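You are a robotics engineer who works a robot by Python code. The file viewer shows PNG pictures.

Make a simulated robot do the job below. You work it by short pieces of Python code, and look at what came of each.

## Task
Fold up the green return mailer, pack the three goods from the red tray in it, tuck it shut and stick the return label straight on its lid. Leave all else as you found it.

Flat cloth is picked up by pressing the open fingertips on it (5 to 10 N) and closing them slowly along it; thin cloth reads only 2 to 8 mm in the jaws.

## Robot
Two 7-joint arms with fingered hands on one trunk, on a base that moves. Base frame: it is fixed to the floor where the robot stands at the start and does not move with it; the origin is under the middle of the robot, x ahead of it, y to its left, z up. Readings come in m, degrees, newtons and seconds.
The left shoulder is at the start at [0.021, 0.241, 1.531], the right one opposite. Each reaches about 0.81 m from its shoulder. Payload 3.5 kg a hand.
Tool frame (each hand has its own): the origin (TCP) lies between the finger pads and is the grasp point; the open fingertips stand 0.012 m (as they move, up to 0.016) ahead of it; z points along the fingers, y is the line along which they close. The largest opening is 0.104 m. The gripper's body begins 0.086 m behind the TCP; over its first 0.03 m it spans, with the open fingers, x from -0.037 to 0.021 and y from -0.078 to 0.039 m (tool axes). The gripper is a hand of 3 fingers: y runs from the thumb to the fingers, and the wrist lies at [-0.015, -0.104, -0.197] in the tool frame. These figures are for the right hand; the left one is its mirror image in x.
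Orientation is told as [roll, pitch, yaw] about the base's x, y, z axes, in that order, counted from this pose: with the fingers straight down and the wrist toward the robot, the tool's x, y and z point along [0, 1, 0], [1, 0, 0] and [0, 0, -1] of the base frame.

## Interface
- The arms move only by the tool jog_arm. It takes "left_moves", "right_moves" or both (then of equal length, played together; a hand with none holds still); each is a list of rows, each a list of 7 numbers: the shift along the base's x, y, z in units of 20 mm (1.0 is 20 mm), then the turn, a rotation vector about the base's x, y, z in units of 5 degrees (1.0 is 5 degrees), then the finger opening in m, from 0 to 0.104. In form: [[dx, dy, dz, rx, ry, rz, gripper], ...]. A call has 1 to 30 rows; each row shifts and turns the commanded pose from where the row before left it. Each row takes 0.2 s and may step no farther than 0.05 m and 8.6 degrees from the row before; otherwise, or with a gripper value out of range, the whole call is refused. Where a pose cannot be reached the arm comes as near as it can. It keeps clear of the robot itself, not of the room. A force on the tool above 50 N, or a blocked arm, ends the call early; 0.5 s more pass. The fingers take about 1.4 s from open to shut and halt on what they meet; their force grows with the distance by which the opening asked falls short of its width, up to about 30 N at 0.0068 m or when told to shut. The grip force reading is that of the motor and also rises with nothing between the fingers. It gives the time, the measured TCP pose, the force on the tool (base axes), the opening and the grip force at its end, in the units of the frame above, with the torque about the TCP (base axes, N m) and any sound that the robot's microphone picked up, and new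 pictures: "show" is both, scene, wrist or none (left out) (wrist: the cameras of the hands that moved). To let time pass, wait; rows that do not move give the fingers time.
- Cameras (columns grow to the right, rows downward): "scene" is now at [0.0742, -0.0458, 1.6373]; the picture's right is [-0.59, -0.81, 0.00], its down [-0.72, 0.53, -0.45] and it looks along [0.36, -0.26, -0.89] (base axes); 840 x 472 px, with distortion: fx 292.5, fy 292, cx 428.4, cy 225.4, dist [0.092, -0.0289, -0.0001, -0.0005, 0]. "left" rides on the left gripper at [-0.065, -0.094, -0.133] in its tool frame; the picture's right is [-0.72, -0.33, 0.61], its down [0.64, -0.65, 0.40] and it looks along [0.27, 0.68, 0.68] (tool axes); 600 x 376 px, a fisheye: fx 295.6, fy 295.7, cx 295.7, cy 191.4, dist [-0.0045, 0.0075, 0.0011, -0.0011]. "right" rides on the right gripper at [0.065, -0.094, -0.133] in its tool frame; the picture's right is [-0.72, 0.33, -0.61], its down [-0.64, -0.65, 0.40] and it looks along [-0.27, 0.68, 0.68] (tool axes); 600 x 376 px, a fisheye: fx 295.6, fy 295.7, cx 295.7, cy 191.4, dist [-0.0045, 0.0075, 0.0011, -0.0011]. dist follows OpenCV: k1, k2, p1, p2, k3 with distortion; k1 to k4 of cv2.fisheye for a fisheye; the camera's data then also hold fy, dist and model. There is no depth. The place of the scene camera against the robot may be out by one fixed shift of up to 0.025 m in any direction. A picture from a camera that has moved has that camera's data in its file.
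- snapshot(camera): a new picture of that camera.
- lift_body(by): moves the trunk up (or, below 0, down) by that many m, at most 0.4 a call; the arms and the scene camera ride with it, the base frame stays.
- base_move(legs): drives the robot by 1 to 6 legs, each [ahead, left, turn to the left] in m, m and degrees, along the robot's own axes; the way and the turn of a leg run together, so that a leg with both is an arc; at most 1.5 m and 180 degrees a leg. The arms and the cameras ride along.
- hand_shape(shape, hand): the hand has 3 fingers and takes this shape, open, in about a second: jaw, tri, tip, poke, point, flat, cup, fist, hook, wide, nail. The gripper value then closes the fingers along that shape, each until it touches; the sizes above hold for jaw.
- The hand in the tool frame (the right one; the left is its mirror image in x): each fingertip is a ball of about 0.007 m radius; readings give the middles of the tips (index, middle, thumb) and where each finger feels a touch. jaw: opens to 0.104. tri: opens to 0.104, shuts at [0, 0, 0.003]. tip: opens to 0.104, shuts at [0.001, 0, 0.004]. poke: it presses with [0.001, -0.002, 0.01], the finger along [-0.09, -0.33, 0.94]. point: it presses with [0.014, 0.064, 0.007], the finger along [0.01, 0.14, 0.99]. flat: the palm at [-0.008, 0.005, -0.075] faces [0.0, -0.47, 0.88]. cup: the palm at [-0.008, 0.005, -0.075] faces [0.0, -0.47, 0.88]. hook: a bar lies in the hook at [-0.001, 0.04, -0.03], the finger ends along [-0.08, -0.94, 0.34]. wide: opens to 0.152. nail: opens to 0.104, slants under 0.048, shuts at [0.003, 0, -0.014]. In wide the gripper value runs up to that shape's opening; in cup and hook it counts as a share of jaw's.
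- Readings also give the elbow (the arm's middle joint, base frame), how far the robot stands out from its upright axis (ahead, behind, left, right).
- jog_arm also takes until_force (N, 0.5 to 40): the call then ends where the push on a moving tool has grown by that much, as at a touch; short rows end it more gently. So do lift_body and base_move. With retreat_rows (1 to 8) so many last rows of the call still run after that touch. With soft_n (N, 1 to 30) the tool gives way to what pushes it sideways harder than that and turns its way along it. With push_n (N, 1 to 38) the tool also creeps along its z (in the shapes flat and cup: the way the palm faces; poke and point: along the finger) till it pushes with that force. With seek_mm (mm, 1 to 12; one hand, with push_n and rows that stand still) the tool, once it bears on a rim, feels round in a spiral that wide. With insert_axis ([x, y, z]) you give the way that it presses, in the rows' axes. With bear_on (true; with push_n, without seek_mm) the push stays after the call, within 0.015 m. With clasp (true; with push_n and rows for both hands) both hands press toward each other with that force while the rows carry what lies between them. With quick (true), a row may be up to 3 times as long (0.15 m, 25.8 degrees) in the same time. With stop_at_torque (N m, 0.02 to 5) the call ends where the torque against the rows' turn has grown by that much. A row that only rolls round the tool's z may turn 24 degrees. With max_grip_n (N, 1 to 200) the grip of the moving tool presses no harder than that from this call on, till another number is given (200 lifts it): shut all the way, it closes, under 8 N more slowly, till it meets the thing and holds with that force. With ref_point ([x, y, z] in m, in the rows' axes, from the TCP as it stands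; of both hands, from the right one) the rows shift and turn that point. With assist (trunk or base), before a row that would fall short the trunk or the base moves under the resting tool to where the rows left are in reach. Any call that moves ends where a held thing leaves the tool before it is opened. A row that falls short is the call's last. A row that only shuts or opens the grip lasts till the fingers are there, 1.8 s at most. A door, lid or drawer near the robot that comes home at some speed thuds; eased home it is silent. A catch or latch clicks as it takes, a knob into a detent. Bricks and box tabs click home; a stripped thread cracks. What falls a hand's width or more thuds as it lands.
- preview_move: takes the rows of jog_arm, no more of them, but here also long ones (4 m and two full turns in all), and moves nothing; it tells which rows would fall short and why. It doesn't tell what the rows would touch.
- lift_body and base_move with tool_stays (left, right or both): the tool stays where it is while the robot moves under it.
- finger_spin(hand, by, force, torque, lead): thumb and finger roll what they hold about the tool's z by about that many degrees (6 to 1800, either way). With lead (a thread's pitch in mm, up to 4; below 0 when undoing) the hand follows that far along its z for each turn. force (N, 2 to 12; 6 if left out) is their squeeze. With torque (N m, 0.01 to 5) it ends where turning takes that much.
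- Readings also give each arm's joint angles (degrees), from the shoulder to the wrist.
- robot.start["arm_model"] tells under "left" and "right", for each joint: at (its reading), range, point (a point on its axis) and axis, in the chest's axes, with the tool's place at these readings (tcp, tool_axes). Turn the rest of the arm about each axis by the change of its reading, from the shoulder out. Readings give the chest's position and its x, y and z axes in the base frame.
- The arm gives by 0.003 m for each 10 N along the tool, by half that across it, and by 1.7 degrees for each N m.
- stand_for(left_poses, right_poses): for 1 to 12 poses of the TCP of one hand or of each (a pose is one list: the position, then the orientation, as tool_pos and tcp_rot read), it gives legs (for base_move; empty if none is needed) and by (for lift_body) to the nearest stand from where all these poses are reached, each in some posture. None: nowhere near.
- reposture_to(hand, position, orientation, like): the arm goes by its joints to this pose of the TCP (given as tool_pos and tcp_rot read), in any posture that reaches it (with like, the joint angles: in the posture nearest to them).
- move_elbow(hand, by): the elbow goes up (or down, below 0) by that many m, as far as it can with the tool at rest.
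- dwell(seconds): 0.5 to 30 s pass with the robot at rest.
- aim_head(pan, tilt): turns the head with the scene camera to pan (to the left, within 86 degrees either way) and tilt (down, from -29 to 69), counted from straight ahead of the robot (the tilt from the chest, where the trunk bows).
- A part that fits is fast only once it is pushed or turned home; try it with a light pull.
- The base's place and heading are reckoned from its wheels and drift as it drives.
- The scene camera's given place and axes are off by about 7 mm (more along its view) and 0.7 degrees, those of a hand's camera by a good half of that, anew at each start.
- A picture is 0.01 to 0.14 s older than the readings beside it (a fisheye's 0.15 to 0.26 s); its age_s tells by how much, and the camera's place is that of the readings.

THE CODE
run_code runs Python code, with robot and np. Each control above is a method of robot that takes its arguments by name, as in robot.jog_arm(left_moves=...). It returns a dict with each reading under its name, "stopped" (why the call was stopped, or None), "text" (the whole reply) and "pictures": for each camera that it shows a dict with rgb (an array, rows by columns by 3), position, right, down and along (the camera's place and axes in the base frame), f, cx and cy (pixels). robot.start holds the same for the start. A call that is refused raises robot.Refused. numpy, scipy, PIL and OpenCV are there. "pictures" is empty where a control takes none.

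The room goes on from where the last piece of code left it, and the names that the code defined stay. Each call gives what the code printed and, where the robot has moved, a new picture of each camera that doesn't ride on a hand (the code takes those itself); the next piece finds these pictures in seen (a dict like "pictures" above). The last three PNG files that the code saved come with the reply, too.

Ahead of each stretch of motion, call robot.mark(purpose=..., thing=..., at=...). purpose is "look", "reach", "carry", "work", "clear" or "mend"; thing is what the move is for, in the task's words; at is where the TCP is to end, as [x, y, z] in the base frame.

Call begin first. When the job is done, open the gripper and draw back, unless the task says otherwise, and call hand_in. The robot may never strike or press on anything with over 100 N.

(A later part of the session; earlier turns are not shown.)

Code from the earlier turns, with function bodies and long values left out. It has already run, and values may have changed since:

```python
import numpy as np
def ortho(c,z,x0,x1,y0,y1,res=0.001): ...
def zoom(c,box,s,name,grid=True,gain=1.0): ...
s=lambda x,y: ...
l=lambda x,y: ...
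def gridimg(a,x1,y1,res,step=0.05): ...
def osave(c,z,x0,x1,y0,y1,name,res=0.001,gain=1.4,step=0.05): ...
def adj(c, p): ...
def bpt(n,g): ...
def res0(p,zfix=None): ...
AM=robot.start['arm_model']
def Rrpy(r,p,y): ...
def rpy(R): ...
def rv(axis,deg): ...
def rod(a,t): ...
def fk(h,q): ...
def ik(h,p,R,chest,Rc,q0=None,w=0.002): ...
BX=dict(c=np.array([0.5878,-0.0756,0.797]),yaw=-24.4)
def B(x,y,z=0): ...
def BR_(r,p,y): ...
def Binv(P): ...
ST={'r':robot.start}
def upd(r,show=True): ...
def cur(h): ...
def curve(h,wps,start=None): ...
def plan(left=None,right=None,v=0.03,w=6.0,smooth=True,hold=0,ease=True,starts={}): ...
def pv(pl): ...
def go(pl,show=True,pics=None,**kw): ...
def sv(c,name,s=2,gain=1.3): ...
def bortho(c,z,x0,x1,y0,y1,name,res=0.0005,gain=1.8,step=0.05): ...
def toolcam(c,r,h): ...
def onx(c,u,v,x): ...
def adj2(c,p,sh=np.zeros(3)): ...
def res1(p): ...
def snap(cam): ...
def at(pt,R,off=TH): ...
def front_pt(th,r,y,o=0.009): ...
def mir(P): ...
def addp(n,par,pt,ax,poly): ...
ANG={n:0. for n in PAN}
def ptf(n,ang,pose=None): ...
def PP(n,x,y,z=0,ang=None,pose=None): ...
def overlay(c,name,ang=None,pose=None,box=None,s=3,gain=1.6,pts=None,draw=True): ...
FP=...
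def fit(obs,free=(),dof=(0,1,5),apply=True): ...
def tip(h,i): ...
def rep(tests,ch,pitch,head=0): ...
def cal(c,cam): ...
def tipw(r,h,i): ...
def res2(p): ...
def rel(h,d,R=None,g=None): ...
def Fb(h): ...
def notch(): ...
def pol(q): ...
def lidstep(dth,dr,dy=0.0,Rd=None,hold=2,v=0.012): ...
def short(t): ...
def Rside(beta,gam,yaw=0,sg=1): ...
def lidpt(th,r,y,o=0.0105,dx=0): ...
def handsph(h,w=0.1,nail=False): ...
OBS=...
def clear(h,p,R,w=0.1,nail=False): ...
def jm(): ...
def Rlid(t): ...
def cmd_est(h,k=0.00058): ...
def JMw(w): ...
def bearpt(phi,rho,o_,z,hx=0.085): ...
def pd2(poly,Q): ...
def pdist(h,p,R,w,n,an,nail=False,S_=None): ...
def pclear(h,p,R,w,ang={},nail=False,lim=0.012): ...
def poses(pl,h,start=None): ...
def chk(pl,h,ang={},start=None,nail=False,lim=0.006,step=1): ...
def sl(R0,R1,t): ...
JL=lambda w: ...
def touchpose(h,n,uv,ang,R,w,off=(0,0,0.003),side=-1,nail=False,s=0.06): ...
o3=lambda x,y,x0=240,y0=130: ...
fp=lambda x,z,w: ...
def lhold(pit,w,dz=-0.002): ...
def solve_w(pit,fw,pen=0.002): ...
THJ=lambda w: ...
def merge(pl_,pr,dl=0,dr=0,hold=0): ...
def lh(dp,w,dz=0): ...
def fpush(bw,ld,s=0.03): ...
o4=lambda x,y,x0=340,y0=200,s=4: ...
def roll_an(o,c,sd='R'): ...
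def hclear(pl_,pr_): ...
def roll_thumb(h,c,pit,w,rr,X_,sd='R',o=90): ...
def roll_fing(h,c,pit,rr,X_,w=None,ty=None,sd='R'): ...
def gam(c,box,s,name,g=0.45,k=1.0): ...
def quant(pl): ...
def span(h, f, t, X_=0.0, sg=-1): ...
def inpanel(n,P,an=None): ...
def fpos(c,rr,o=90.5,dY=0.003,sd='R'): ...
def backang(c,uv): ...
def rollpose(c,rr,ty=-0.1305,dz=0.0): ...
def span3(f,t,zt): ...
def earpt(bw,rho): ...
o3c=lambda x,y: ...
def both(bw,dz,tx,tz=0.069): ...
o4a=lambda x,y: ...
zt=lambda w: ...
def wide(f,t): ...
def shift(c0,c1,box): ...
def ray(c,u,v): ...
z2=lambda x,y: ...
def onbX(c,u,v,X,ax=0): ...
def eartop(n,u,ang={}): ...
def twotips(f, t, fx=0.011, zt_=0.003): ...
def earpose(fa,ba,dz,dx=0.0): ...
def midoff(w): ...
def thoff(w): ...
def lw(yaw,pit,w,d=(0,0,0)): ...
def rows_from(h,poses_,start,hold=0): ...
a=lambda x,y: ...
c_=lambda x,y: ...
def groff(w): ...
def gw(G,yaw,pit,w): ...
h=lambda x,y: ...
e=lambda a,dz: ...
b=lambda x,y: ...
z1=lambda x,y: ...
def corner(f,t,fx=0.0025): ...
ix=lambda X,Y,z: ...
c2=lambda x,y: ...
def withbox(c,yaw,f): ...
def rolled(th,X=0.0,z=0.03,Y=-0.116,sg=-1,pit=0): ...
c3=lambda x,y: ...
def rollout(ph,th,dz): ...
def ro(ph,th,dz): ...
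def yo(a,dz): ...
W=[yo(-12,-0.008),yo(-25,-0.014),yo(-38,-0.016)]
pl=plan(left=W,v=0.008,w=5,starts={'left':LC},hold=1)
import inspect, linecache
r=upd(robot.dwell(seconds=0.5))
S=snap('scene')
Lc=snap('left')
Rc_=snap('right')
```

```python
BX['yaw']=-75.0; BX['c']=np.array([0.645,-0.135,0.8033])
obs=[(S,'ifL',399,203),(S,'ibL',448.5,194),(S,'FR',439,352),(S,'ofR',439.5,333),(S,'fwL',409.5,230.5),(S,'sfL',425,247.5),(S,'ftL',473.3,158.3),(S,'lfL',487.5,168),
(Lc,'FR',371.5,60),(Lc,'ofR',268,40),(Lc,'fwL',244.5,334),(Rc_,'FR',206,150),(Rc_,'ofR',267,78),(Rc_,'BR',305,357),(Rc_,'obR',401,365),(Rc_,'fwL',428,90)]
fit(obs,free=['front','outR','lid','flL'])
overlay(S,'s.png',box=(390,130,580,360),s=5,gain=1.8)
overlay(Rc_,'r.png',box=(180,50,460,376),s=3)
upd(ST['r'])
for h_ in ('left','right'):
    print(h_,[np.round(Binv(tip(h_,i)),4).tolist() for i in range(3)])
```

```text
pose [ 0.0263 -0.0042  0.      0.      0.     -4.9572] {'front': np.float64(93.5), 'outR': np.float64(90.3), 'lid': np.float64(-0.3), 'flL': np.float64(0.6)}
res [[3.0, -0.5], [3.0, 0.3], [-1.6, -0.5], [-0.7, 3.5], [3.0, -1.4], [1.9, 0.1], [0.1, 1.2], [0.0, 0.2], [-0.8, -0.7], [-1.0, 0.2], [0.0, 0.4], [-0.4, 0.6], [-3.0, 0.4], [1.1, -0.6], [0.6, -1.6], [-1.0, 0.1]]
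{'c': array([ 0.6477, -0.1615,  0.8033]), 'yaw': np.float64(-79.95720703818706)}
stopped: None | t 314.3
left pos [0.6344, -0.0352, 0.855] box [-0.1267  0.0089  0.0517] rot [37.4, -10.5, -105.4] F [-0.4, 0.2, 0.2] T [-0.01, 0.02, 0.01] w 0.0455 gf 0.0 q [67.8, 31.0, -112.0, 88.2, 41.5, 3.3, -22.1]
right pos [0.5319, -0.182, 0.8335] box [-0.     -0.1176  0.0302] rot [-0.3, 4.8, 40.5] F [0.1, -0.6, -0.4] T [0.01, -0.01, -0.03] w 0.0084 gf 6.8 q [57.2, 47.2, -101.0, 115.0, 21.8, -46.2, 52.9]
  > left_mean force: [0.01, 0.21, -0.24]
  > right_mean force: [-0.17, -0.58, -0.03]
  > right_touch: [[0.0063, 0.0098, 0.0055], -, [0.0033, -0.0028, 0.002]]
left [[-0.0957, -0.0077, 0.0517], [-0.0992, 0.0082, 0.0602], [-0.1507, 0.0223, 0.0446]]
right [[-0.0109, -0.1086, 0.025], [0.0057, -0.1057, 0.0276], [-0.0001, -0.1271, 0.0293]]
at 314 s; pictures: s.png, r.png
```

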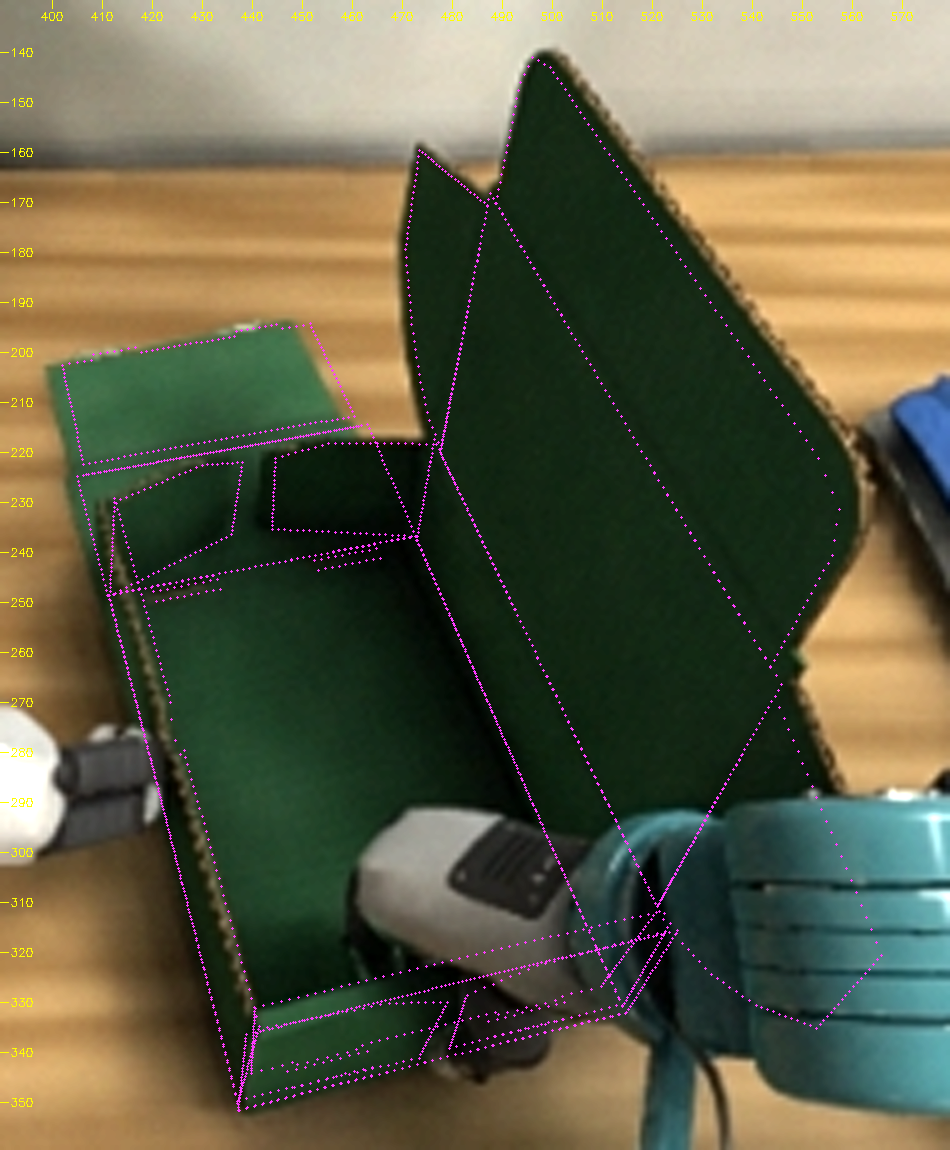

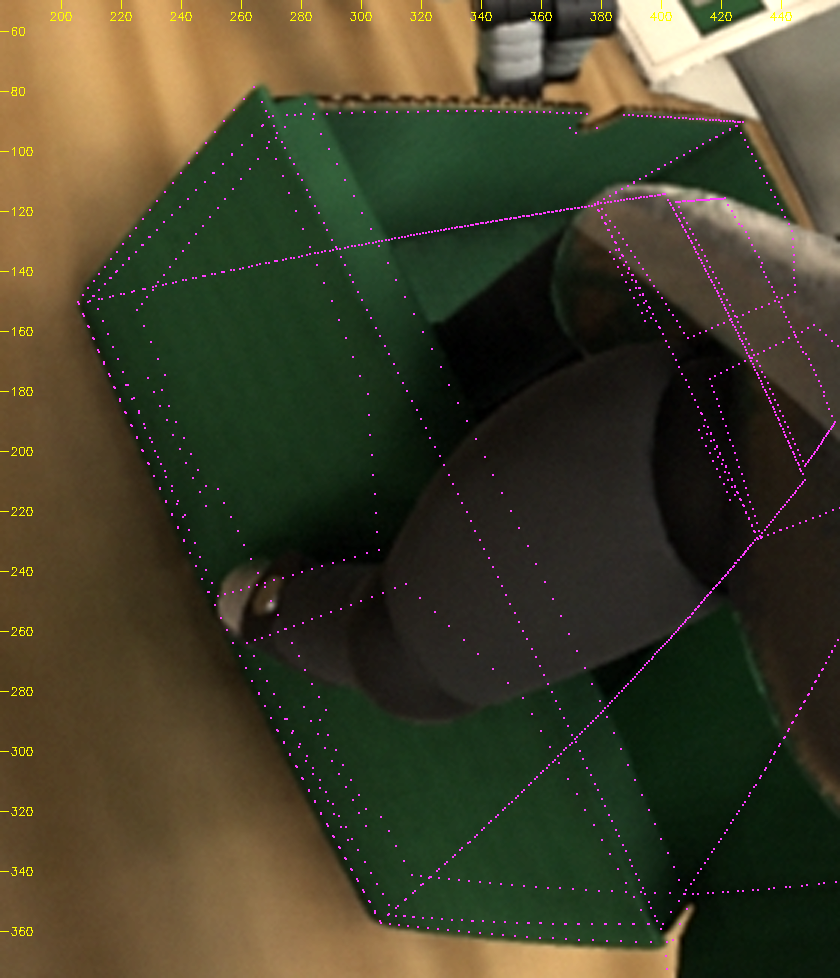

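```python
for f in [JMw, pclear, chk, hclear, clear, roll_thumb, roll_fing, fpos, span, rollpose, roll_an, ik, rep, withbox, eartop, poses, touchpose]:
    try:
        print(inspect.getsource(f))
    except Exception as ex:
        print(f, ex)
print(THJ); print(np.round(JMw(0.008),4))
```

```text
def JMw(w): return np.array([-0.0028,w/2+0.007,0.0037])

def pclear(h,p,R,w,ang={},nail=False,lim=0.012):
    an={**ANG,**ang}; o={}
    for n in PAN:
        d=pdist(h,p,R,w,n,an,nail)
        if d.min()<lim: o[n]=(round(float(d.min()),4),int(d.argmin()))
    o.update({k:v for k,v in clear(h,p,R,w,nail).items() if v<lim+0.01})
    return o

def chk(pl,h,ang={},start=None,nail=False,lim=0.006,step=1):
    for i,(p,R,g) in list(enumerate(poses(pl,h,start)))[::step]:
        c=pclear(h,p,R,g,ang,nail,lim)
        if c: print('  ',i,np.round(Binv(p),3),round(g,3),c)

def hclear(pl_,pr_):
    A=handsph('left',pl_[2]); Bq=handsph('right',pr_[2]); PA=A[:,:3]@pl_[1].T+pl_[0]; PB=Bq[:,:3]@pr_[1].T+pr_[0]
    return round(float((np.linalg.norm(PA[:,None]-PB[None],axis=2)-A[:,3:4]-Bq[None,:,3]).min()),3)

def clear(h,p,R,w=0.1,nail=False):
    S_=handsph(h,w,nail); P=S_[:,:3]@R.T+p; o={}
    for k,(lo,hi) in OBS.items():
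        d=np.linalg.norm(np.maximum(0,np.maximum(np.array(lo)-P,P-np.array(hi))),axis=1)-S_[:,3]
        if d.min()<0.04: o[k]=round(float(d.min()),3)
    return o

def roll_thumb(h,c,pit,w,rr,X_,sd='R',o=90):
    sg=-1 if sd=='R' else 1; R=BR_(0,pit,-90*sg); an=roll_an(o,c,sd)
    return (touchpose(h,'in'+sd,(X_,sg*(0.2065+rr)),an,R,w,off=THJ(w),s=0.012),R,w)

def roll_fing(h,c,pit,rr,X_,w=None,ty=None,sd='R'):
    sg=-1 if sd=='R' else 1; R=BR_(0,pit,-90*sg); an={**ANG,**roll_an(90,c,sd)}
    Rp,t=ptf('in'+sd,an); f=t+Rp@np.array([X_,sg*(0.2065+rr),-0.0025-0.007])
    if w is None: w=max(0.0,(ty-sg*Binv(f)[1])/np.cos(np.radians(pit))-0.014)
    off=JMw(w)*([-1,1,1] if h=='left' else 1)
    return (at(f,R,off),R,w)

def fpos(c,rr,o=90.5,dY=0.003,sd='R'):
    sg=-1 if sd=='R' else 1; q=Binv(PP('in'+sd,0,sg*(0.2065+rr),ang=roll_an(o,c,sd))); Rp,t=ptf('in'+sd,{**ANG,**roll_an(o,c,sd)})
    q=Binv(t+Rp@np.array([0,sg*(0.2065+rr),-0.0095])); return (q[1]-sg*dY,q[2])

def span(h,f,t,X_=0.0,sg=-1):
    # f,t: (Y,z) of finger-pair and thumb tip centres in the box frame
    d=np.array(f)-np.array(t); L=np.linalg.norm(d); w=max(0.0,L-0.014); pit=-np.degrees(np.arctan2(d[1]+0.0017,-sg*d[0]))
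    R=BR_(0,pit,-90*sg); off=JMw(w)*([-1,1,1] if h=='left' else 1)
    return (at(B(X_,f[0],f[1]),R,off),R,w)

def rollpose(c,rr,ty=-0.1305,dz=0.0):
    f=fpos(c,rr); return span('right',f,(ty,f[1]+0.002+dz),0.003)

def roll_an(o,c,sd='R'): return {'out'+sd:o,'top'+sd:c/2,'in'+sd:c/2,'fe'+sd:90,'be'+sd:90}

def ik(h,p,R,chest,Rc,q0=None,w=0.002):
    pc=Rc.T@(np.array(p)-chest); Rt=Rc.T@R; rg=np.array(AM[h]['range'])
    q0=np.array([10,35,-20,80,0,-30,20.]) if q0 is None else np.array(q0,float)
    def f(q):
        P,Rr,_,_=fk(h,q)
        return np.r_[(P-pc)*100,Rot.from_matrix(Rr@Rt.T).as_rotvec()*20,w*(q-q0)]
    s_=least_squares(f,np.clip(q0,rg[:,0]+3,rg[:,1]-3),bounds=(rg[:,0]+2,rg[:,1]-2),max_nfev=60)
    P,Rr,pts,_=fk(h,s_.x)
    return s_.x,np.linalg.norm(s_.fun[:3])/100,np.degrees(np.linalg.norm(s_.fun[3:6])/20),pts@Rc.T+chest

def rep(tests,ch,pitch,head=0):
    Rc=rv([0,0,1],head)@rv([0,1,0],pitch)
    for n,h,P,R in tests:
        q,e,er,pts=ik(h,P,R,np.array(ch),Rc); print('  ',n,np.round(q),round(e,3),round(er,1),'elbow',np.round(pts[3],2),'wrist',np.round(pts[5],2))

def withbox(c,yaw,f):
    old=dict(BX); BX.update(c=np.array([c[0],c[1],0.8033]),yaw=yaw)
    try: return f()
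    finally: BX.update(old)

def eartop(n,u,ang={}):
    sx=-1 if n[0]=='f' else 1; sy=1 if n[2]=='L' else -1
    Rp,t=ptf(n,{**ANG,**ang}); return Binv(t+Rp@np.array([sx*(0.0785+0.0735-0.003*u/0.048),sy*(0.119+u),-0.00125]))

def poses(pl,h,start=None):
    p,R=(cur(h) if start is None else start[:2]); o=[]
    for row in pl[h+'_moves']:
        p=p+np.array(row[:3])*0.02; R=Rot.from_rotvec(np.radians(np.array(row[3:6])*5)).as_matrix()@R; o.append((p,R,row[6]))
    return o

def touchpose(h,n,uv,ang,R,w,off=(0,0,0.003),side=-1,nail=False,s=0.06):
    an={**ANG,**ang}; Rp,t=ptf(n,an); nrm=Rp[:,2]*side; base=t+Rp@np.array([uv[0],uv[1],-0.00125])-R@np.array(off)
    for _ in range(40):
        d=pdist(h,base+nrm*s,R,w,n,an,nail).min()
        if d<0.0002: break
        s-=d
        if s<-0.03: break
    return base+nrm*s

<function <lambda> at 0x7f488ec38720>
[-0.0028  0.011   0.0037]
at 314 s; pictures: none, as the robot has not moved
```

```python
Hs=handsph('right',0.008); print(np.round(Hs,3))
print(OBS)
# where does the strip's inner edge lie in the tool frame for pitched poses?
for pit in (0,-10,-15,-20,-25,-30):
  for th in (0,15,25,36):
    z=0.014
    Yb=B(0,1,0)-B(0,0,0); R=rv(Yb,-th)@BR_(0,pit,90); P=B(0,-0.1176,z)
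    E=np.array([R.T@(B(x,-0.1135,0.0805)-P) for x in np.linspace(-0.075,0.075,151)])
    i=np.argmin(abs(E[:,0]+0.008)); m=(E[:,0]>-0.028)&(E[:,0]<0.02)
    dpl=(E-np.array([-0.008,0.005,-0.075]))@np.array([0,-0.47,0.88])
    print(pit,th,'edge at x=-.008',np.round(E[i],4),'palm gap',round(dpl[i],4),'min in palm width',round(dpl[m].min(),4))
```

```text
[[-0.015 -0.104 -0.197  0.046]
 [-0.015 -0.092 -0.181  0.045]
 [-0.015 -0.08  -0.165  0.043]
 [-0.015 -0.068 -0.149  0.041]
 [-0.015 -0.056 -0.133  0.04 ]
 [-0.022 -0.04  -0.135  0.017]
 [-0.022 -0.029 -0.126  0.016]
 [-0.022 -0.018 -0.117  0.016]
 [-0.022 -0.007 -0.109  0.016]
 [-0.022  0.004 -0.1    0.015]
 [-0.022  0.015 -0.091  0.014]
 [-0.022  0.026 -0.082  0.014]
 [ 0.006 -0.04  -0.135  0.017]
 [ 0.006 -0.029 -0.126  0.016]
 [ 0.006 -0.018 -0.117  0.016]
 [ 0.006 -0.007 -0.109  0.016]
 [ 0.006  0.004 -0.1    0.015]
 [ 0.006  0.015 -0.091  0.014]
 [ 0.006  0.026 -0.082  0.014]
 [ 0.065 -0.094 -0.133  0.02 ]
 [ 0.072 -0.108 -0.147  0.02 ]
 [-0.015 -0.068 -0.149  0.008]
 [ 0.005 -0.074 -0.147  0.008]
 [ 0.025 -0.081 -0.145  0.008]
 [ 0.045 -0.087 -0.142  0.008]
 [ 0.065 -0.094 -0.14   0.008]
 [ 0.    -0.02  -0.104  0.018]
 [ 0.    -0.024 -0.093  0.017]
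 [ 0.    -0.028 -0.082  0.016]
 [ 0.    -0.032 -0.071  0.016]
 [ 0.    -0.036 -0.06   0.015]
 [ 0.    -0.036 -0.06   0.011]
 [ 0.    -0.033 -0.051  0.011]
 [ 0.    -0.03  -0.042  0.01 ]
 [ 0.    -0.027 -0.034  0.01 ]
 [ 0.    -0.024 -0.025  0.01 ]
 [ 0.    -0.024 -0.025  0.009]
 [ 0.    -0.021 -0.018  0.009]
 [ 0.    -0.017 -0.012  0.008]
 [ 0.    -0.014 -0.005  0.008]
 [ 0.    -0.011  0.002  0.008]
 [ 0.006  0.03  -0.079  0.009]
 [ 0.006  0.031 -0.069  0.009]
 [ 0.006  0.031 -0.058  0.009]
 [ 0.006  0.032 -0.048  0.009]
 [ 0.006  0.032 -0.038  0.009]
 [ 0.006  0.032 -0.038  0.008]
 [ 0.006  0.027 -0.028  0.008]
 [ 0.006  0.022 -0.017  0.008]
 [ 0.006  0.016 -0.007  0.007]
 [ 0.006  0.011  0.003  0.007]
 [-0.011  0.03  -0.079  0.009]
 [-0.011  0.031 -0.069  0.009]
 [-0.011  0.031 -0.058  0.009]
 [-0.011  0.032 -0.048  0.009]
 [-0.011  0.032 -0.038  0.009]
 [-0.011  0.032 -0.038  0.008]
 [-0.011  0.027 -0.028  0.008]
 [-0.011  0.022 -0.017  0.008]
 [-0.011  0.016 -0.007  0.007]
 [-0.011  0.011  0.003  0.007]]
{'stand': ([0.495, -0.505, 0.79], [0.607, -0.38, 0.872]), 'label': ([0.46, -0.485, 0.866], [0.5, -0.398, 0.873]), 'shirts': ([0.63, -0.69, 0.79], [0.87, -0.44, 0.85]), 'tray': ([0.51, 0.295, 0.79], [0.8, 0.56, 0.835]), 'board': ([0.83, 0.03, 0.79], [1.05, 0.5, 1.15]), 'table': ([0.412, -0.7, 0.76], [1.08, 0.57, 0.801])}
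0 0 edge at x=-.008 [-0.008   0.0041 -0.0665] palm gap 0.0079 min in palm width 0.0079
0 15 edge at x=-.008 [-0.0076  0.0041 -0.0668] palm gap 0.0076 min in palm width 0.0012
0 25 edge at x=-.008 [-0.0082  0.0041 -0.0696] palm gap 0.0052 min in palm width -0.0063
0 36 edge at x=-.008 [-0.0083  0.0041 -0.0761] palm gap -0.0006 min in palm width -0.0187
-10 0 edge at x=-.008 [-0.008   0.0156 -0.0648] palm gap 0.004 min in palm width 0.004
-10 15 edge at x=-.008 [-0.0076  0.0156 -0.0651] palm gap 0.0037 min in palm width -0.0032
-10 25 edge at x=-.008 [-0.0082  0.0161 -0.0678] palm gap 0.0011 min in palm width -0.0113
-10 36 edge at x=-.008 [-0.0083  0.0173 -0.0743] palm gap -0.0051 min in palm width -0.0246
-15 0 edge at x=-.008 [-0.008   0.0212 -0.0632] palm gap 0.0028 min in palm width 0.0028
-15 15 edge at x=-.008 [-0.0076  0.0213 -0.0635] palm gap 0.0025 min in palm width -0.0045
-15 25 edge at x=-.008 [-0.0082  0.022  -0.0661] palm gap -0.0002 min in palm width -0.0129
-15 36 edge at x=-.008 [-0.0083  0.0237 -0.0725] palm gap -0.0066 min in palm width -0.0265
-20 0 edge at x=-.008 [-0.008   0.0266 -0.0611] palm gap 0.0021 min in palm width 0.0021
-20 15 edge at x=-.008 [-0.0076  0.0267 -0.0614] palm gap 0.0018 min in palm width -0.0054
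-20 25 edge at x=-.008 [-0.0082  0.0276 -0.064 ] palm gap -0.0009 min in palm width -0.0139
-20 36 edge at x=-.008 [-0.0083  0.0299 -0.0701] palm gap -0.0074 min in palm width -0.0277
-25 0 edge at x=-.008 [-0.008   0.0318 -0.0585] palm gap 0.0019 min in palm width 0.0019
-25 15 edge at x=-.008 [-0.0076  0.032  -0.0588] palm gap 0.0016 min in palm width -0.0057
-25 25 edge at x=-.008 [-0.0082  0.0331 -0.0613] palm gap -0.0012 min in palm width -0.0142
-25 36 edge at x=-.008 [-0.0083  0.0359 -0.0673] palm gap -0.0077 min in palm width -0.0282
-30 0 edge at x=-.008 [-0.008   0.0368 -0.0555] palm gap 0.0022 min in palm width 0.0022
-30 15 edge at x=-.008 [-0.0076  0.037  -0.0558] palm gap 0.0019 min in palm width -0.0054
-30 25 edge at x=-.008 [-0.0082  0.0383 -0.0582] palm gap -0.0009 min in palm width -0.0139
-30 36 edge at x=-.008 [-0.0083  0.0416 -0.0639] palm gap -0.0074 min in palm width -0.0279
at 314 s; pictures: none, as the robot has not moved
```

```python
CH=np.array(ST['r']['chest position']); Rch=np.array(ST['r']['chest axes']).T
qR=ST['r']['right_joint angles']; qL=ST['r']['left_joint angles']
for yw,cc in [(-80,(0.6477,-0.1615)),(-60,(0.595,-0.13)),(-50,(0.582,-0.118)),(-45,(0.575,-0.11)),(-30,(0.56,-0.09)),(-10,(0.55,-0.07)),(5,(0.55,-0.06))]:
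    o=[]
    for pit,th in [(-10,20),(-8,28),(0,36),(-10,36)]:
        P,R=withbox(cc,yw,lambda: rolled(th,0,0.017,-0.1176,-1,pit))
        q,e_,er,pts=ik('right',P,R,CH,Rch,qR); o.append((np.round(q).astype(int).tolist(),round(e_,3),round(er,1)))
    print(yw); [print('   ',x) for x in o]
print(AM['right']['range'])
```

```text
-80
    ([41, 32, -100, 113, -17, -89, 80], np.float64(0.0), np.float64(0.0))
    ([43, 27, -103, 109, -14, -97, 76], np.float64(0.0), np.float64(0.0))
    ([47, 19, -104, 103, -2, -105, 73], np.float64(0.0), np.float64(0.0))
    ([44, 22, -106, 105, -16, -103, 73], np.float64(0.0), np.float64(0.0))
-60
    ([39, 43, -104, 121, -27, -73, 71], np.float64(0.0), np.float64(0.0))
    ([40, 38, -107, 119, -26, -83, 67], np.float64(0.0), np.float64(0.0))
    ([44, 29, -110, 115, -17, -96, 63], np.float64(0.0), np.float64(0.0))
    ([39, 34, -110, 116, -31, -90, 64], np.float64(0.0), np.float64(0.0))
-50
    ([39, 49, -104, 121, -28, -61, 66], np.float64(0.0), np.float64(0.0))
    ([40, 44, -107, 121, -29, -72, 62], np.float64(0.0), np.float64(0.0))
    ([44, 35, -111, 118, -22, -87, 57], np.float64(0.0), np.float64(0.0))
    ([39, 40, -111, 118, -36, -78, 60], np.float64(0.0), np.float64(0.0))
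-45
    ([40, 51, -103, 121, -29, -54, 63], np.float64(0.0), np.float64(0.0))
    ([41, 46, -107, 121, -30, -66, 60], np.float64(0.0), np.float64(0.0))
    ([44, 37, -111, 119, -24, -82, 54], np.float64(0.0), np.float64(0.0))
    ([40, 43, -111, 119, -38, -72, 59], np.float64(0.0), np.float64(0.0))
-30
    ([41, 55, -100, 118, -24, -35, 52], np.float64(0.0), np.float64(0.0))
    ([42, 52, -105, 119, -30, -46, 52], np.float64(0.0), np.float64(0.0))
    ([46, 44, -111, 120, -27, -65, 47], np.float64(0.0), np.float64(0.0))
    ([41, 50, -109, 118, -42, -52, 54], np.float64(0.0), np.float64(0.0))
-10
    ([55, 54, -107, 109, -4, -10, 30], np.float64(0.0), np.float64(0.0))
    ([47, 54, -101, 112, -17, -18, 32], np.float64(0.0), np.float64(0.0))
    ([50, 50, -109, 116, -23, -38, 34], np.float64(0.0), np.float64(0.0))
    ([37, 55, -93, 111, -36, -19, 38], np.float64(0.0), np.float64(0.0))
5
    ([71, 45, -123, 96, -3, 8, 32], np.float64(0.0), np.float64(0.0))
    ([64, 49, -114, 101, -7, 0, 24], np.float64(0.0), np.float64(0.0))
    ([58, 49, -110, 107, -15, -17, 23], np.float64(0.0), np.float64(0.0))
    ([49, 52, -98, 101, -14, 2, 16], np.float64(0.0), np.float64(0.0))
[[-66.0, 170.0], [-23.0, 147.0], [-147.0, 147.0], [2.0, 144.0], [-164.0, 164.0], [-115.0, 115.0], [-172.0, 172.0]]
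at 314 s; pictures: none, as the robot has not moved
```

```python
pR,RR=cur('right'); pL,RL=cur('left')
CT=(0.527,-0.07); YT=20.0
WL=[(pL+[-0.008,0.03,0.02],RL,0.045),(np.array([0.56,0.09,0.93]),Rrpy(20,-15,-92),0.05),(np.array([0.43,0.19,0.93]),Rrpy(0,-30,-72),0.055)]
plL=plan(left=WL,v=0.03,w=6)
chk(plL,'left',lim=0.012)
P1=np.array([0.492,-0.188,0.8335])
plR=plan(right=[(P1,RR,0.0)],v=0.008)
pl1=quant(merge(plL,plR,dl=0,dr=3)); pv(pl1)
PT,RT=withbox(CT,YT,lambda:(B(0,-0.1176,0.030),BR_(0,0,90)))
W2=[(np.array([0.494,-0.189,0.833]),Rrpy(0,2,60),0.0),(np.array([0.525,-0.186,0.833]),Rrpy(0,0,85),0.0),(PT,RT,0.0)]
plR2=plan(right=[(P1,RR,0.0)]+W2+[withbox(CT,YT,lambda:rolled(28,0,0.017,-0.1176,-1,-8))+(0.0,)],v=0.01,w=4)
pv(plR2)
for P,R,_ in W2+[withbox(CT,YT,lambda:rolled(28,0,0.017,-0.1176,-1,-8))+(0.0,)]:
    q,e_,er,pts=ik('right',P,R,CH,Rch,qR); print(np.round(q),round(e_,3),np.round(pts[3],2),np.round(pts[5],2))
print(withbox(CT,YT,lambda:[np.round(B(*x),3) for x in [(-0.0785,0.1215),(-0.0715,0.284),(0.0715,0.284),(-0.03,0.265),(-0.0785,-0.1215)]]))
```

```text
12 rows: every row is in reach
left fingertips at the last pose, as now bent (base frame): [[0.434, 0.159, 0.945], [0.446, 0.171, 0.94], [0.421, 0.213, 0.914]]
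right fingertips at the last pose, as now bent (base frame): [[0.499, -0.174, 0.829], [0.505, -0.19, 0.83], [0.482, -0.188, 0.833]]
30 rows: every row is in reach
right fingertips at the last pose, as now bent (base frame): [[0.559, -0.167, 0.817], [0.574, -0.168, 0.824], [0.566, -0.188, 0.815]]
[  63.   52. -111.  117.   25.  -31.   37.] 0.0 [ 0.4  -0.51  1.18] [ 0.46 -0.28  1.03]
[ 56.  49. -94. 103.  81. -33. -39.] 0.0 [ 0.4  -0.5   1.16] [ 0.53 -0.29  1.03]
[  91.   23. -145.   82.  -10.   30.   63.] 0.0 [ 0.51 -0.39  1.26] [ 0.62 -0.27  1.03]
[  72.   44. -122.   91.  -11.   18.   25.] 0.0 [ 0.43 -0.48  1.19] [ 0.54 -0.33  0.99]
[array([0.412, 0.017, 0.803]), array([0.363, 0.172, 0.803]), array([0.497, 0.221, 0.803]), array([0.408, 0.169, 0.803]), array([ 0.495, -0.211,  0.803])]
at 314 s; pictures: scene
```

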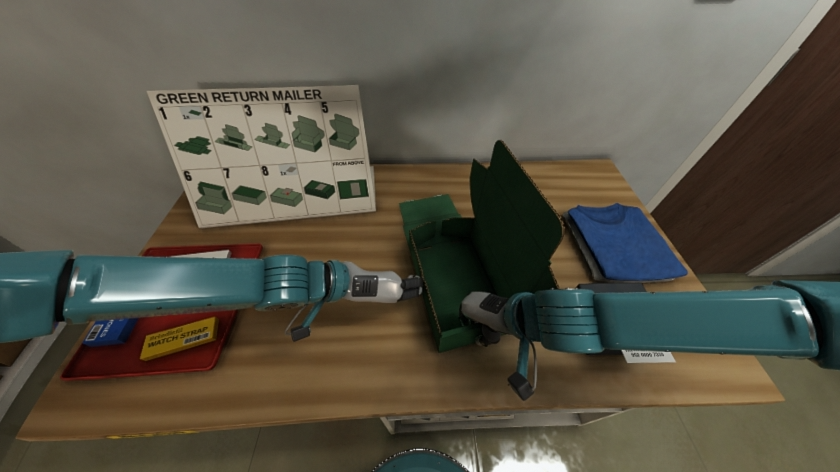

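```python
robot.mark(purpose='carry',thing='green return mailer',at=[float(x) for x in P1])
r=go(pl1,max_grip_n=7); LC=WL[-1]; RC=(P1,RR,0.0)
print(r['left_fingertips'],r['right_fingertips'])
S=snap('scene'); Rc_=snap('right')
gam(Rc_,(0,0,600,376),2,'r.png',0.6)
```

```text
stopped: None | t 317.8
left pos [0.4277, 0.191, 0.9303] box [-0.3855 -0.1552  0.127 ] rot [0.2, -30.0, -72.0] F [-0.5, -0.1, 0.1] T [-0.02, -0.02, -0.03] w 0.0536 gf 0.1 q [93.0, 86.5, -147.8, 118.4, 9.4, 31.1, 28.9]
right pos [0.4929, -0.186, 0.8349] box [-0.0029 -0.1567  0.0316] rot [-0.2, 4.8, 40.6] F [0.3, 0.7, -1.6] T [0.01, -0.02, -0.02] w 0.0068 gf 7.7 q [52.5, 50.6, -100.8, 121.6, 14.7, -49.3, 56.0]
  > right_touch: [[0.0069, 0.0095, 0.005], [-0.0086, 0.0015, 0.0029], [0.0037, -0.0041, 0.002]]
  > left joints allow a turn about the tool's z of: [180.0, -80.0]
  > right joints allow a turn about the tool's z of: [80.0, -40.0]
[[-0.006, 0.0341, 0.004], [0.0106, 0.0333, 0.0038], [0.0001, -0.0351, 0.0032]] [[0.0048, 0.0137, 0.004], [-0.011, 0.0076, 0.002], [0.0049, -0.008, 0.0015]]
at 318 s; pictures: scene, r.png
```

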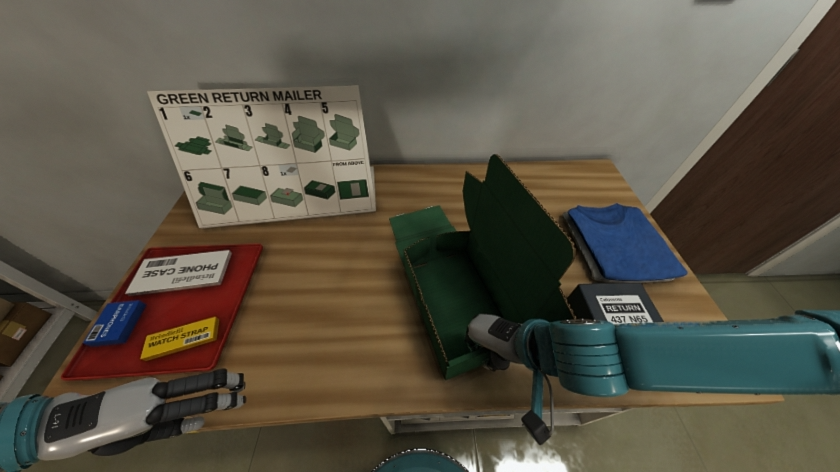

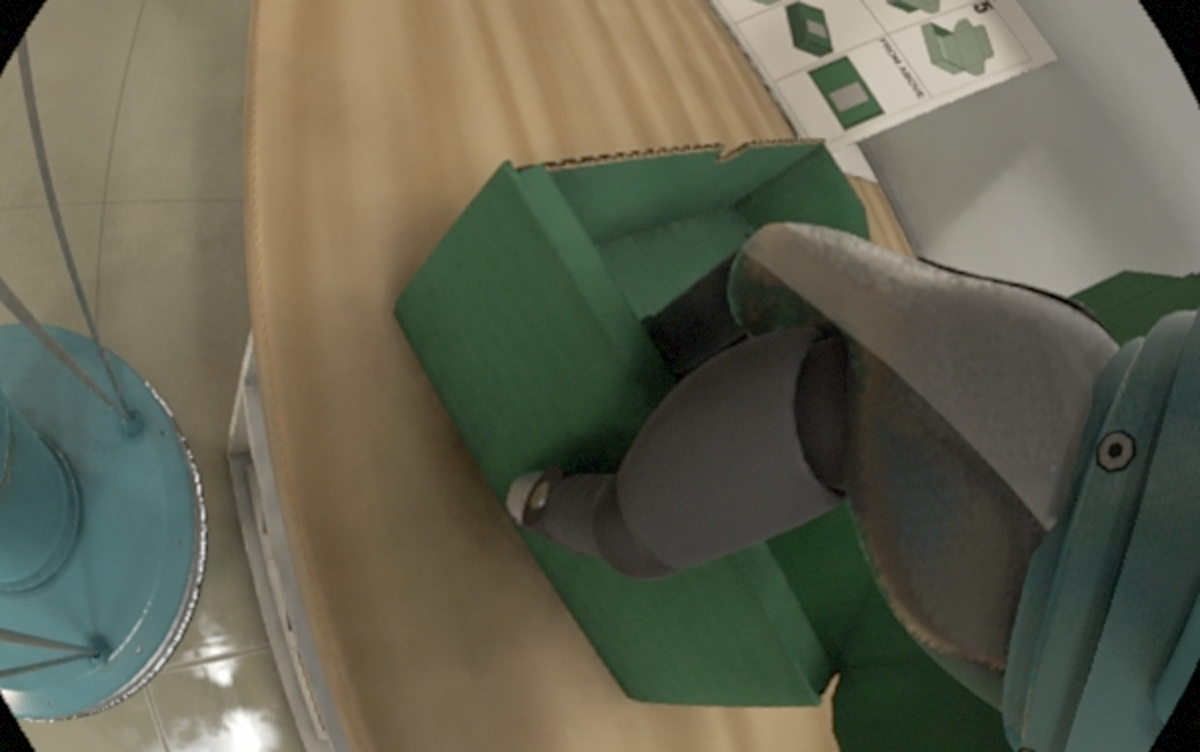

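```python
W2=[(np.array([0.490,-0.188,0.8335]),Rrpy(0,3,52),0.0),(np.array([0.493,-0.188,0.833]),Rrpy(0,1,72),0.0),(np.array([0.522,-0.186,0.833]),Rrpy(0,0,88),0.0)]
pl=plan(right=W2,v=0.01,w=3.5,starts={'right':RC}); pl['right_moves']=[[0]*6+[0.0]]*2+pl['right_moves']; pv(pl)
robot.mark(purpose='carry',thing='green return mailer',at=[float(x) for x in W2[-1][0]])
r=go(pl,max_grip_n=200); RC=W2[-1]
print(r['right_fingertips'])
S=snap('scene'); Rc_=snap('right')
gam(Rc_,(0,0,600,376),2,'r.png',0.6)
```

```text
17 rows: every row is in reach
right fingertips at the last pose, as now bent (base frame): [[0.517, -0.171, 0.829], [0.533, -0.177, 0.83], [0.516, -0.193, 0.831]]
stopped: None | t 321.7
left pos [0.4277, 0.191, 0.9303] box [-0.3855 -0.1552  0.127 ] rot [0.2, -30.0, -72.0] F [0.6, 0.2, -0.1] T [0.01, 0.01, 0.0] w 0.0536 gf 0.0 q [93.2, 86.7, -147.8, 118.5, 8.9, 31.1, 29.4]
right pos [0.5215, -0.1842, 0.8341] box [ 0.0003 -0.1283  0.0308] rot [0.2, -0.1, 88.0] F [-0.3, -1.4, 1.0] T [0.02, -0.1, -0.03] w 0.005 gf 30.2 q [92.0, 32.7, -145.9, 102.9, -6.0, 3.9, 70.1]
  > right_touch: [[0.007, 0.0101, 0.0042], [-0.0079, -0.0003, 0.003], [0.0069, -0.0009, 0.0015]]
  > right joints allow a turn about the tool's z of: [170.0, -260.0]
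[[0.005, 0.0126, 0.004], [-0.0108, 0.0041, 0.0012], [0.0092, -0.0047, 0.0011]]
at 322 s; pictures: scene, r.png
```

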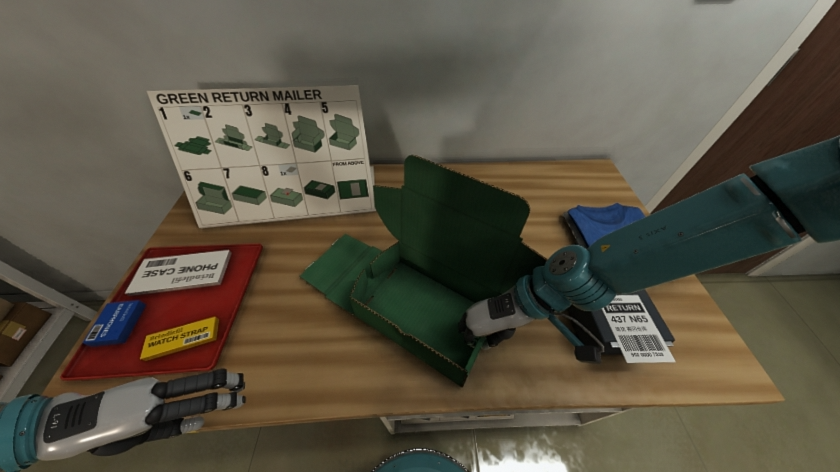

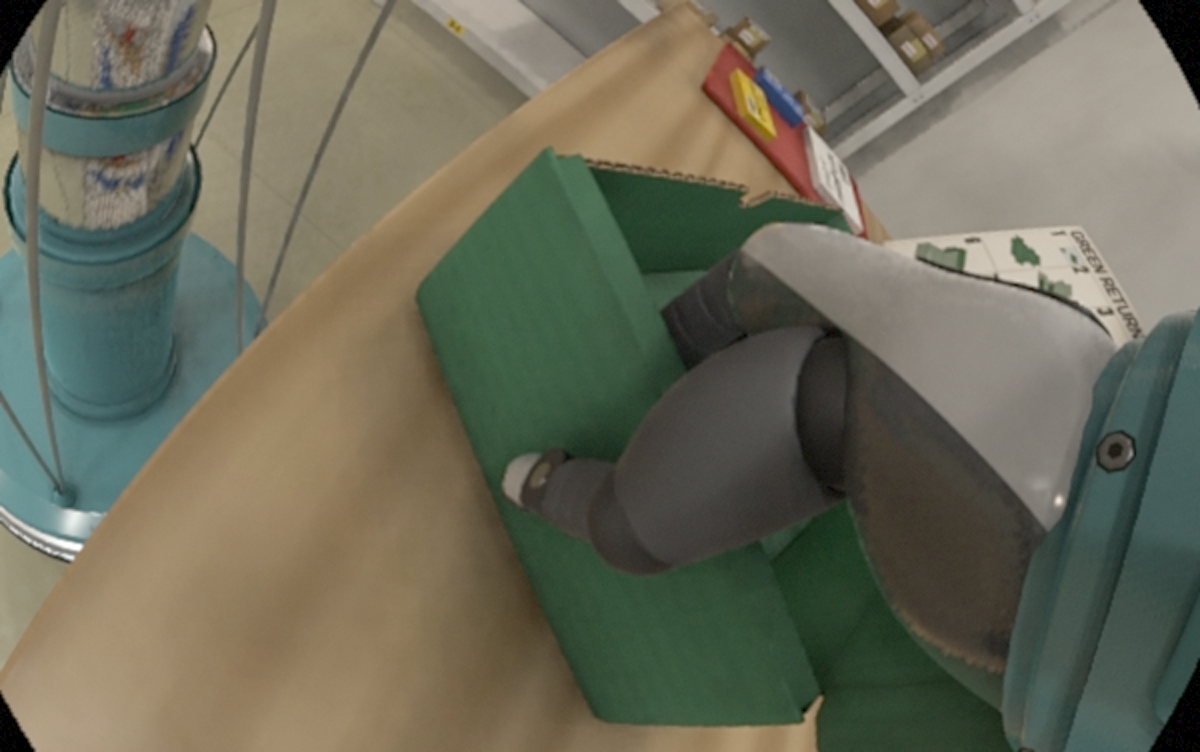

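```python
zoom(S,(290,145,560,395),4,'s.png',gain=1.8)
zoom(Rc_,(190,50,450,376),3,'r.png',gain=1.4)
Lc=snap('left'); gam(Lc,(0,0,600,376),2,'l.png',0.7)
```

```text
at 322 s; pictures: s.png, r.png, l.png
```

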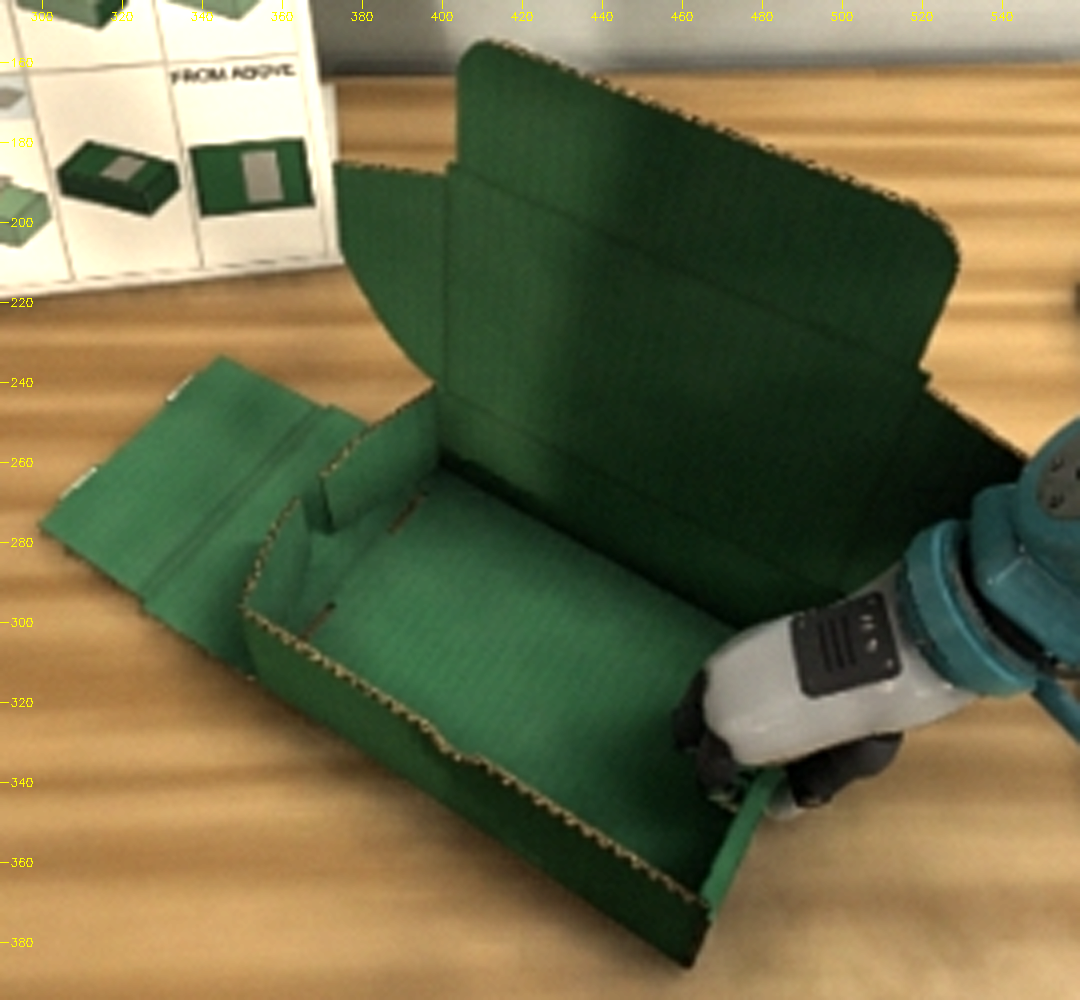

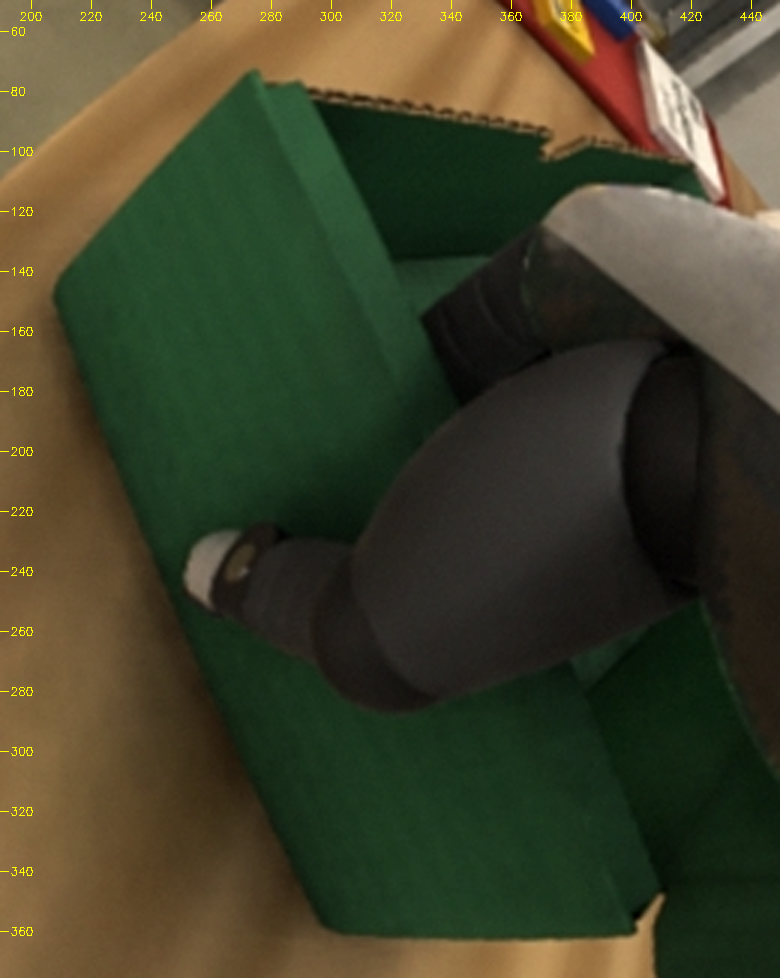

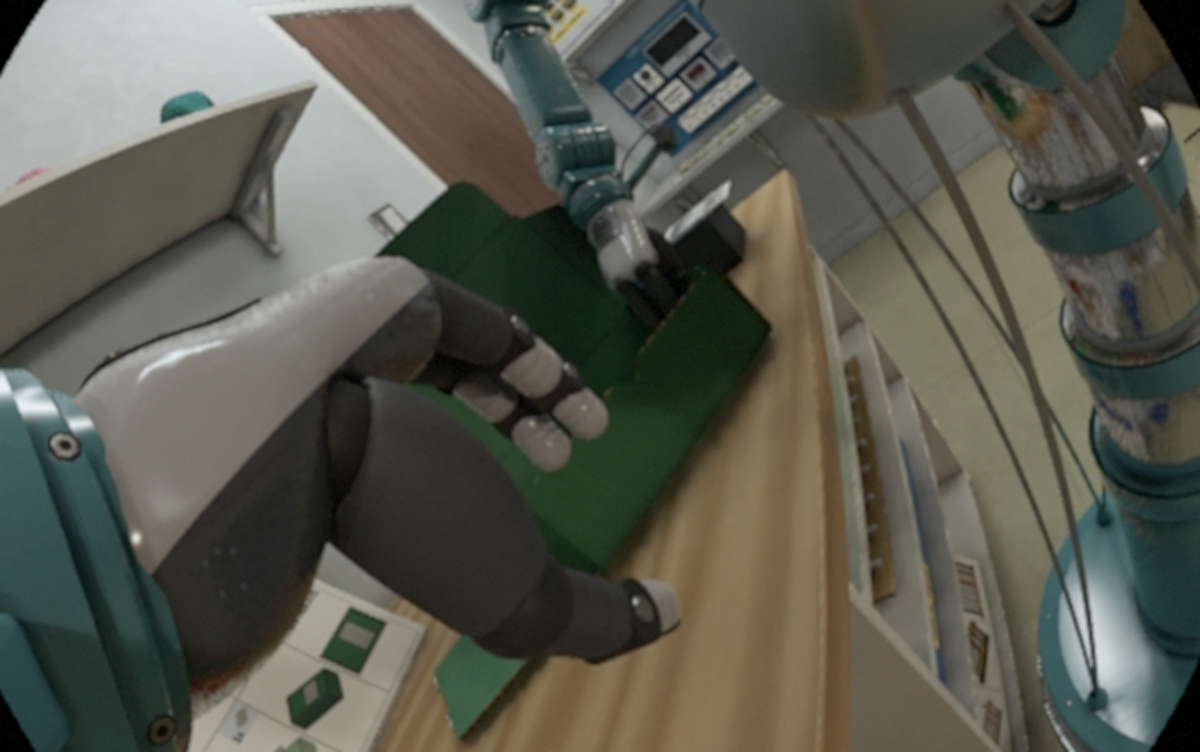

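```python
BX['yaw']=-35.0; BX['c']=np.array([0.59,-0.09,0.8033])
obs=[(S,'ifL',299.5,276),(S,'ibL',344.7,233.5),(S,'FR',462,386),(S,'fwR',465.5,370.5),(S,'fwL',351,297),(S,'sbL',391.5,272.5),(S,'ftL',373,185),(S,'lfL',402,185.3),(S,'lfR',521.5,238),(S,'ofL',324.5,296),(S,'obL',372,245.5),(S,'FL',352.5,314),
(Lc,'FR',385.5,163),(Lc,'ifL',229,368),(Lc,'ibL',216.5,340),(Rc_,'FR',208,146),(Rc_,'ofR',274.5,73),(Rc_,'BR',299,359),(Rc_,'obR',401,361),(Rc_,'fwL',420,104),(Rc_,'notch',372,103)]
pose,an=fit(obs,free=['front','outR','lid','flL','outL'],dof=(0,1,2,3,4,5),apply=False)
pose,an=fit(obs,free=['front','outR','lid','flL','outL'],dof=(0,1,5),apply=True)
overlay(S,'s.png',box=(290,145,560,395),s=4,gain=1.8)
overlay(Rc_,'r.png',box=(190,50,450,376),s=3)
upd(ST['r'])
print([np.round(Binv(tip('right',i)),4).tolist() for i in range(3)])
```

```text
pose [-0.0029  0.0007  0.0023 -0.3227  2.9874 -0.2547] {'front': np.float64(92.9), 'outR': np.float64(89.9), 'lid': np.float64(-5.5), 'flL': np.float64(-0.7), 'outL': np.float64(2.1)}
res [[-0.4, -1.1], [0.4, -0.1], [-0.3, 0.2], [1.6, -2.0], [-0.7, -2.5], [0.3, 0.8], [0.5, 0.8], [0.1, 0.7], [-0.2, -0.5], [0.2, -0.2], [1.1, 0.4], [1.3, 0.6], [-1.1, 0.3], [0.6, 1.3], [-0.2, -3.5], [-0.2, -0.2], [-0.1, 0.5], [0.7, -0.7], [-0.0, -0.1], [1.8, -0.2], [-1.9, -1.3]]
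pose [-0.0021  0.0022  0.      0.      0.     -0.5293] {'front': np.float64(93.7), 'outR': np.float64(89.9), 'lid': np.float64(-9.3), 'flL': np.float64(-0.4), 'outL': np.float64(1.4)}
res [[0.5, -0.7], [0.5, -1.2], [-1.6, 0.5], [-0.5, 0.3], [-1.4, -0.8], [0.2, -0.1], [0.1, 0.1], [-0.0, -0.1], [-0.2, -0.1], [0.8, 0.1], [1.0, -0.8], [1.5, 0.8], [0.8, 4.0], [3.1, 3.8], [-1.3, -3.8], [-1.9, 4.8], [-8.8, 3.6], [3.1, -1.3], [0.1, -6.8], [-2.1, 1.1], [-7.4, 1.0]]
{'c': array([ 0.5896, -0.087 ,  0.8033]), 'yaw': np.float64(-35.52929894880905)}
stopped: None | t 321.7
left pos [0.4277, 0.191, 0.9303] box [-0.2933  0.1322  0.127 ] rot [0.2, -30.0, -72.0] F [0.6, 0.2, -0.1] T [0.01, 0.01, 0.0] w 0.0536 gf 0.0 q [93.2, 86.7, -147.8, 118.5, 8.9, 31.1, 29.4]
right pos [0.5215, -0.1842, 0.8341] box [ 0.0011 -0.1187  0.0308] rot [0.2, -0.1, 88.0] F [-0.3, -1.4, 1.0] T [0.02, -0.1, -0.03] w 0.005 gf 30.2 q [92.0, 32.7, -145.9, 102.9, -6.0, 3.9, 70.1]
  > right_touch: [[0.007, 0.0101, 0.0042], [-0.0079, -0.0003, 0.003], [0.0069, -0.0009, 0.0015]]
  > right joints allow a turn about the tool's z of: [170.0, -260.0]
[[-0.0101, -0.1109, 0.0268], [0.0078, -0.1093, 0.0296], [-0.004, -0.1277, 0.0297]]
at 322 s; pictures: s.png, r.png
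```

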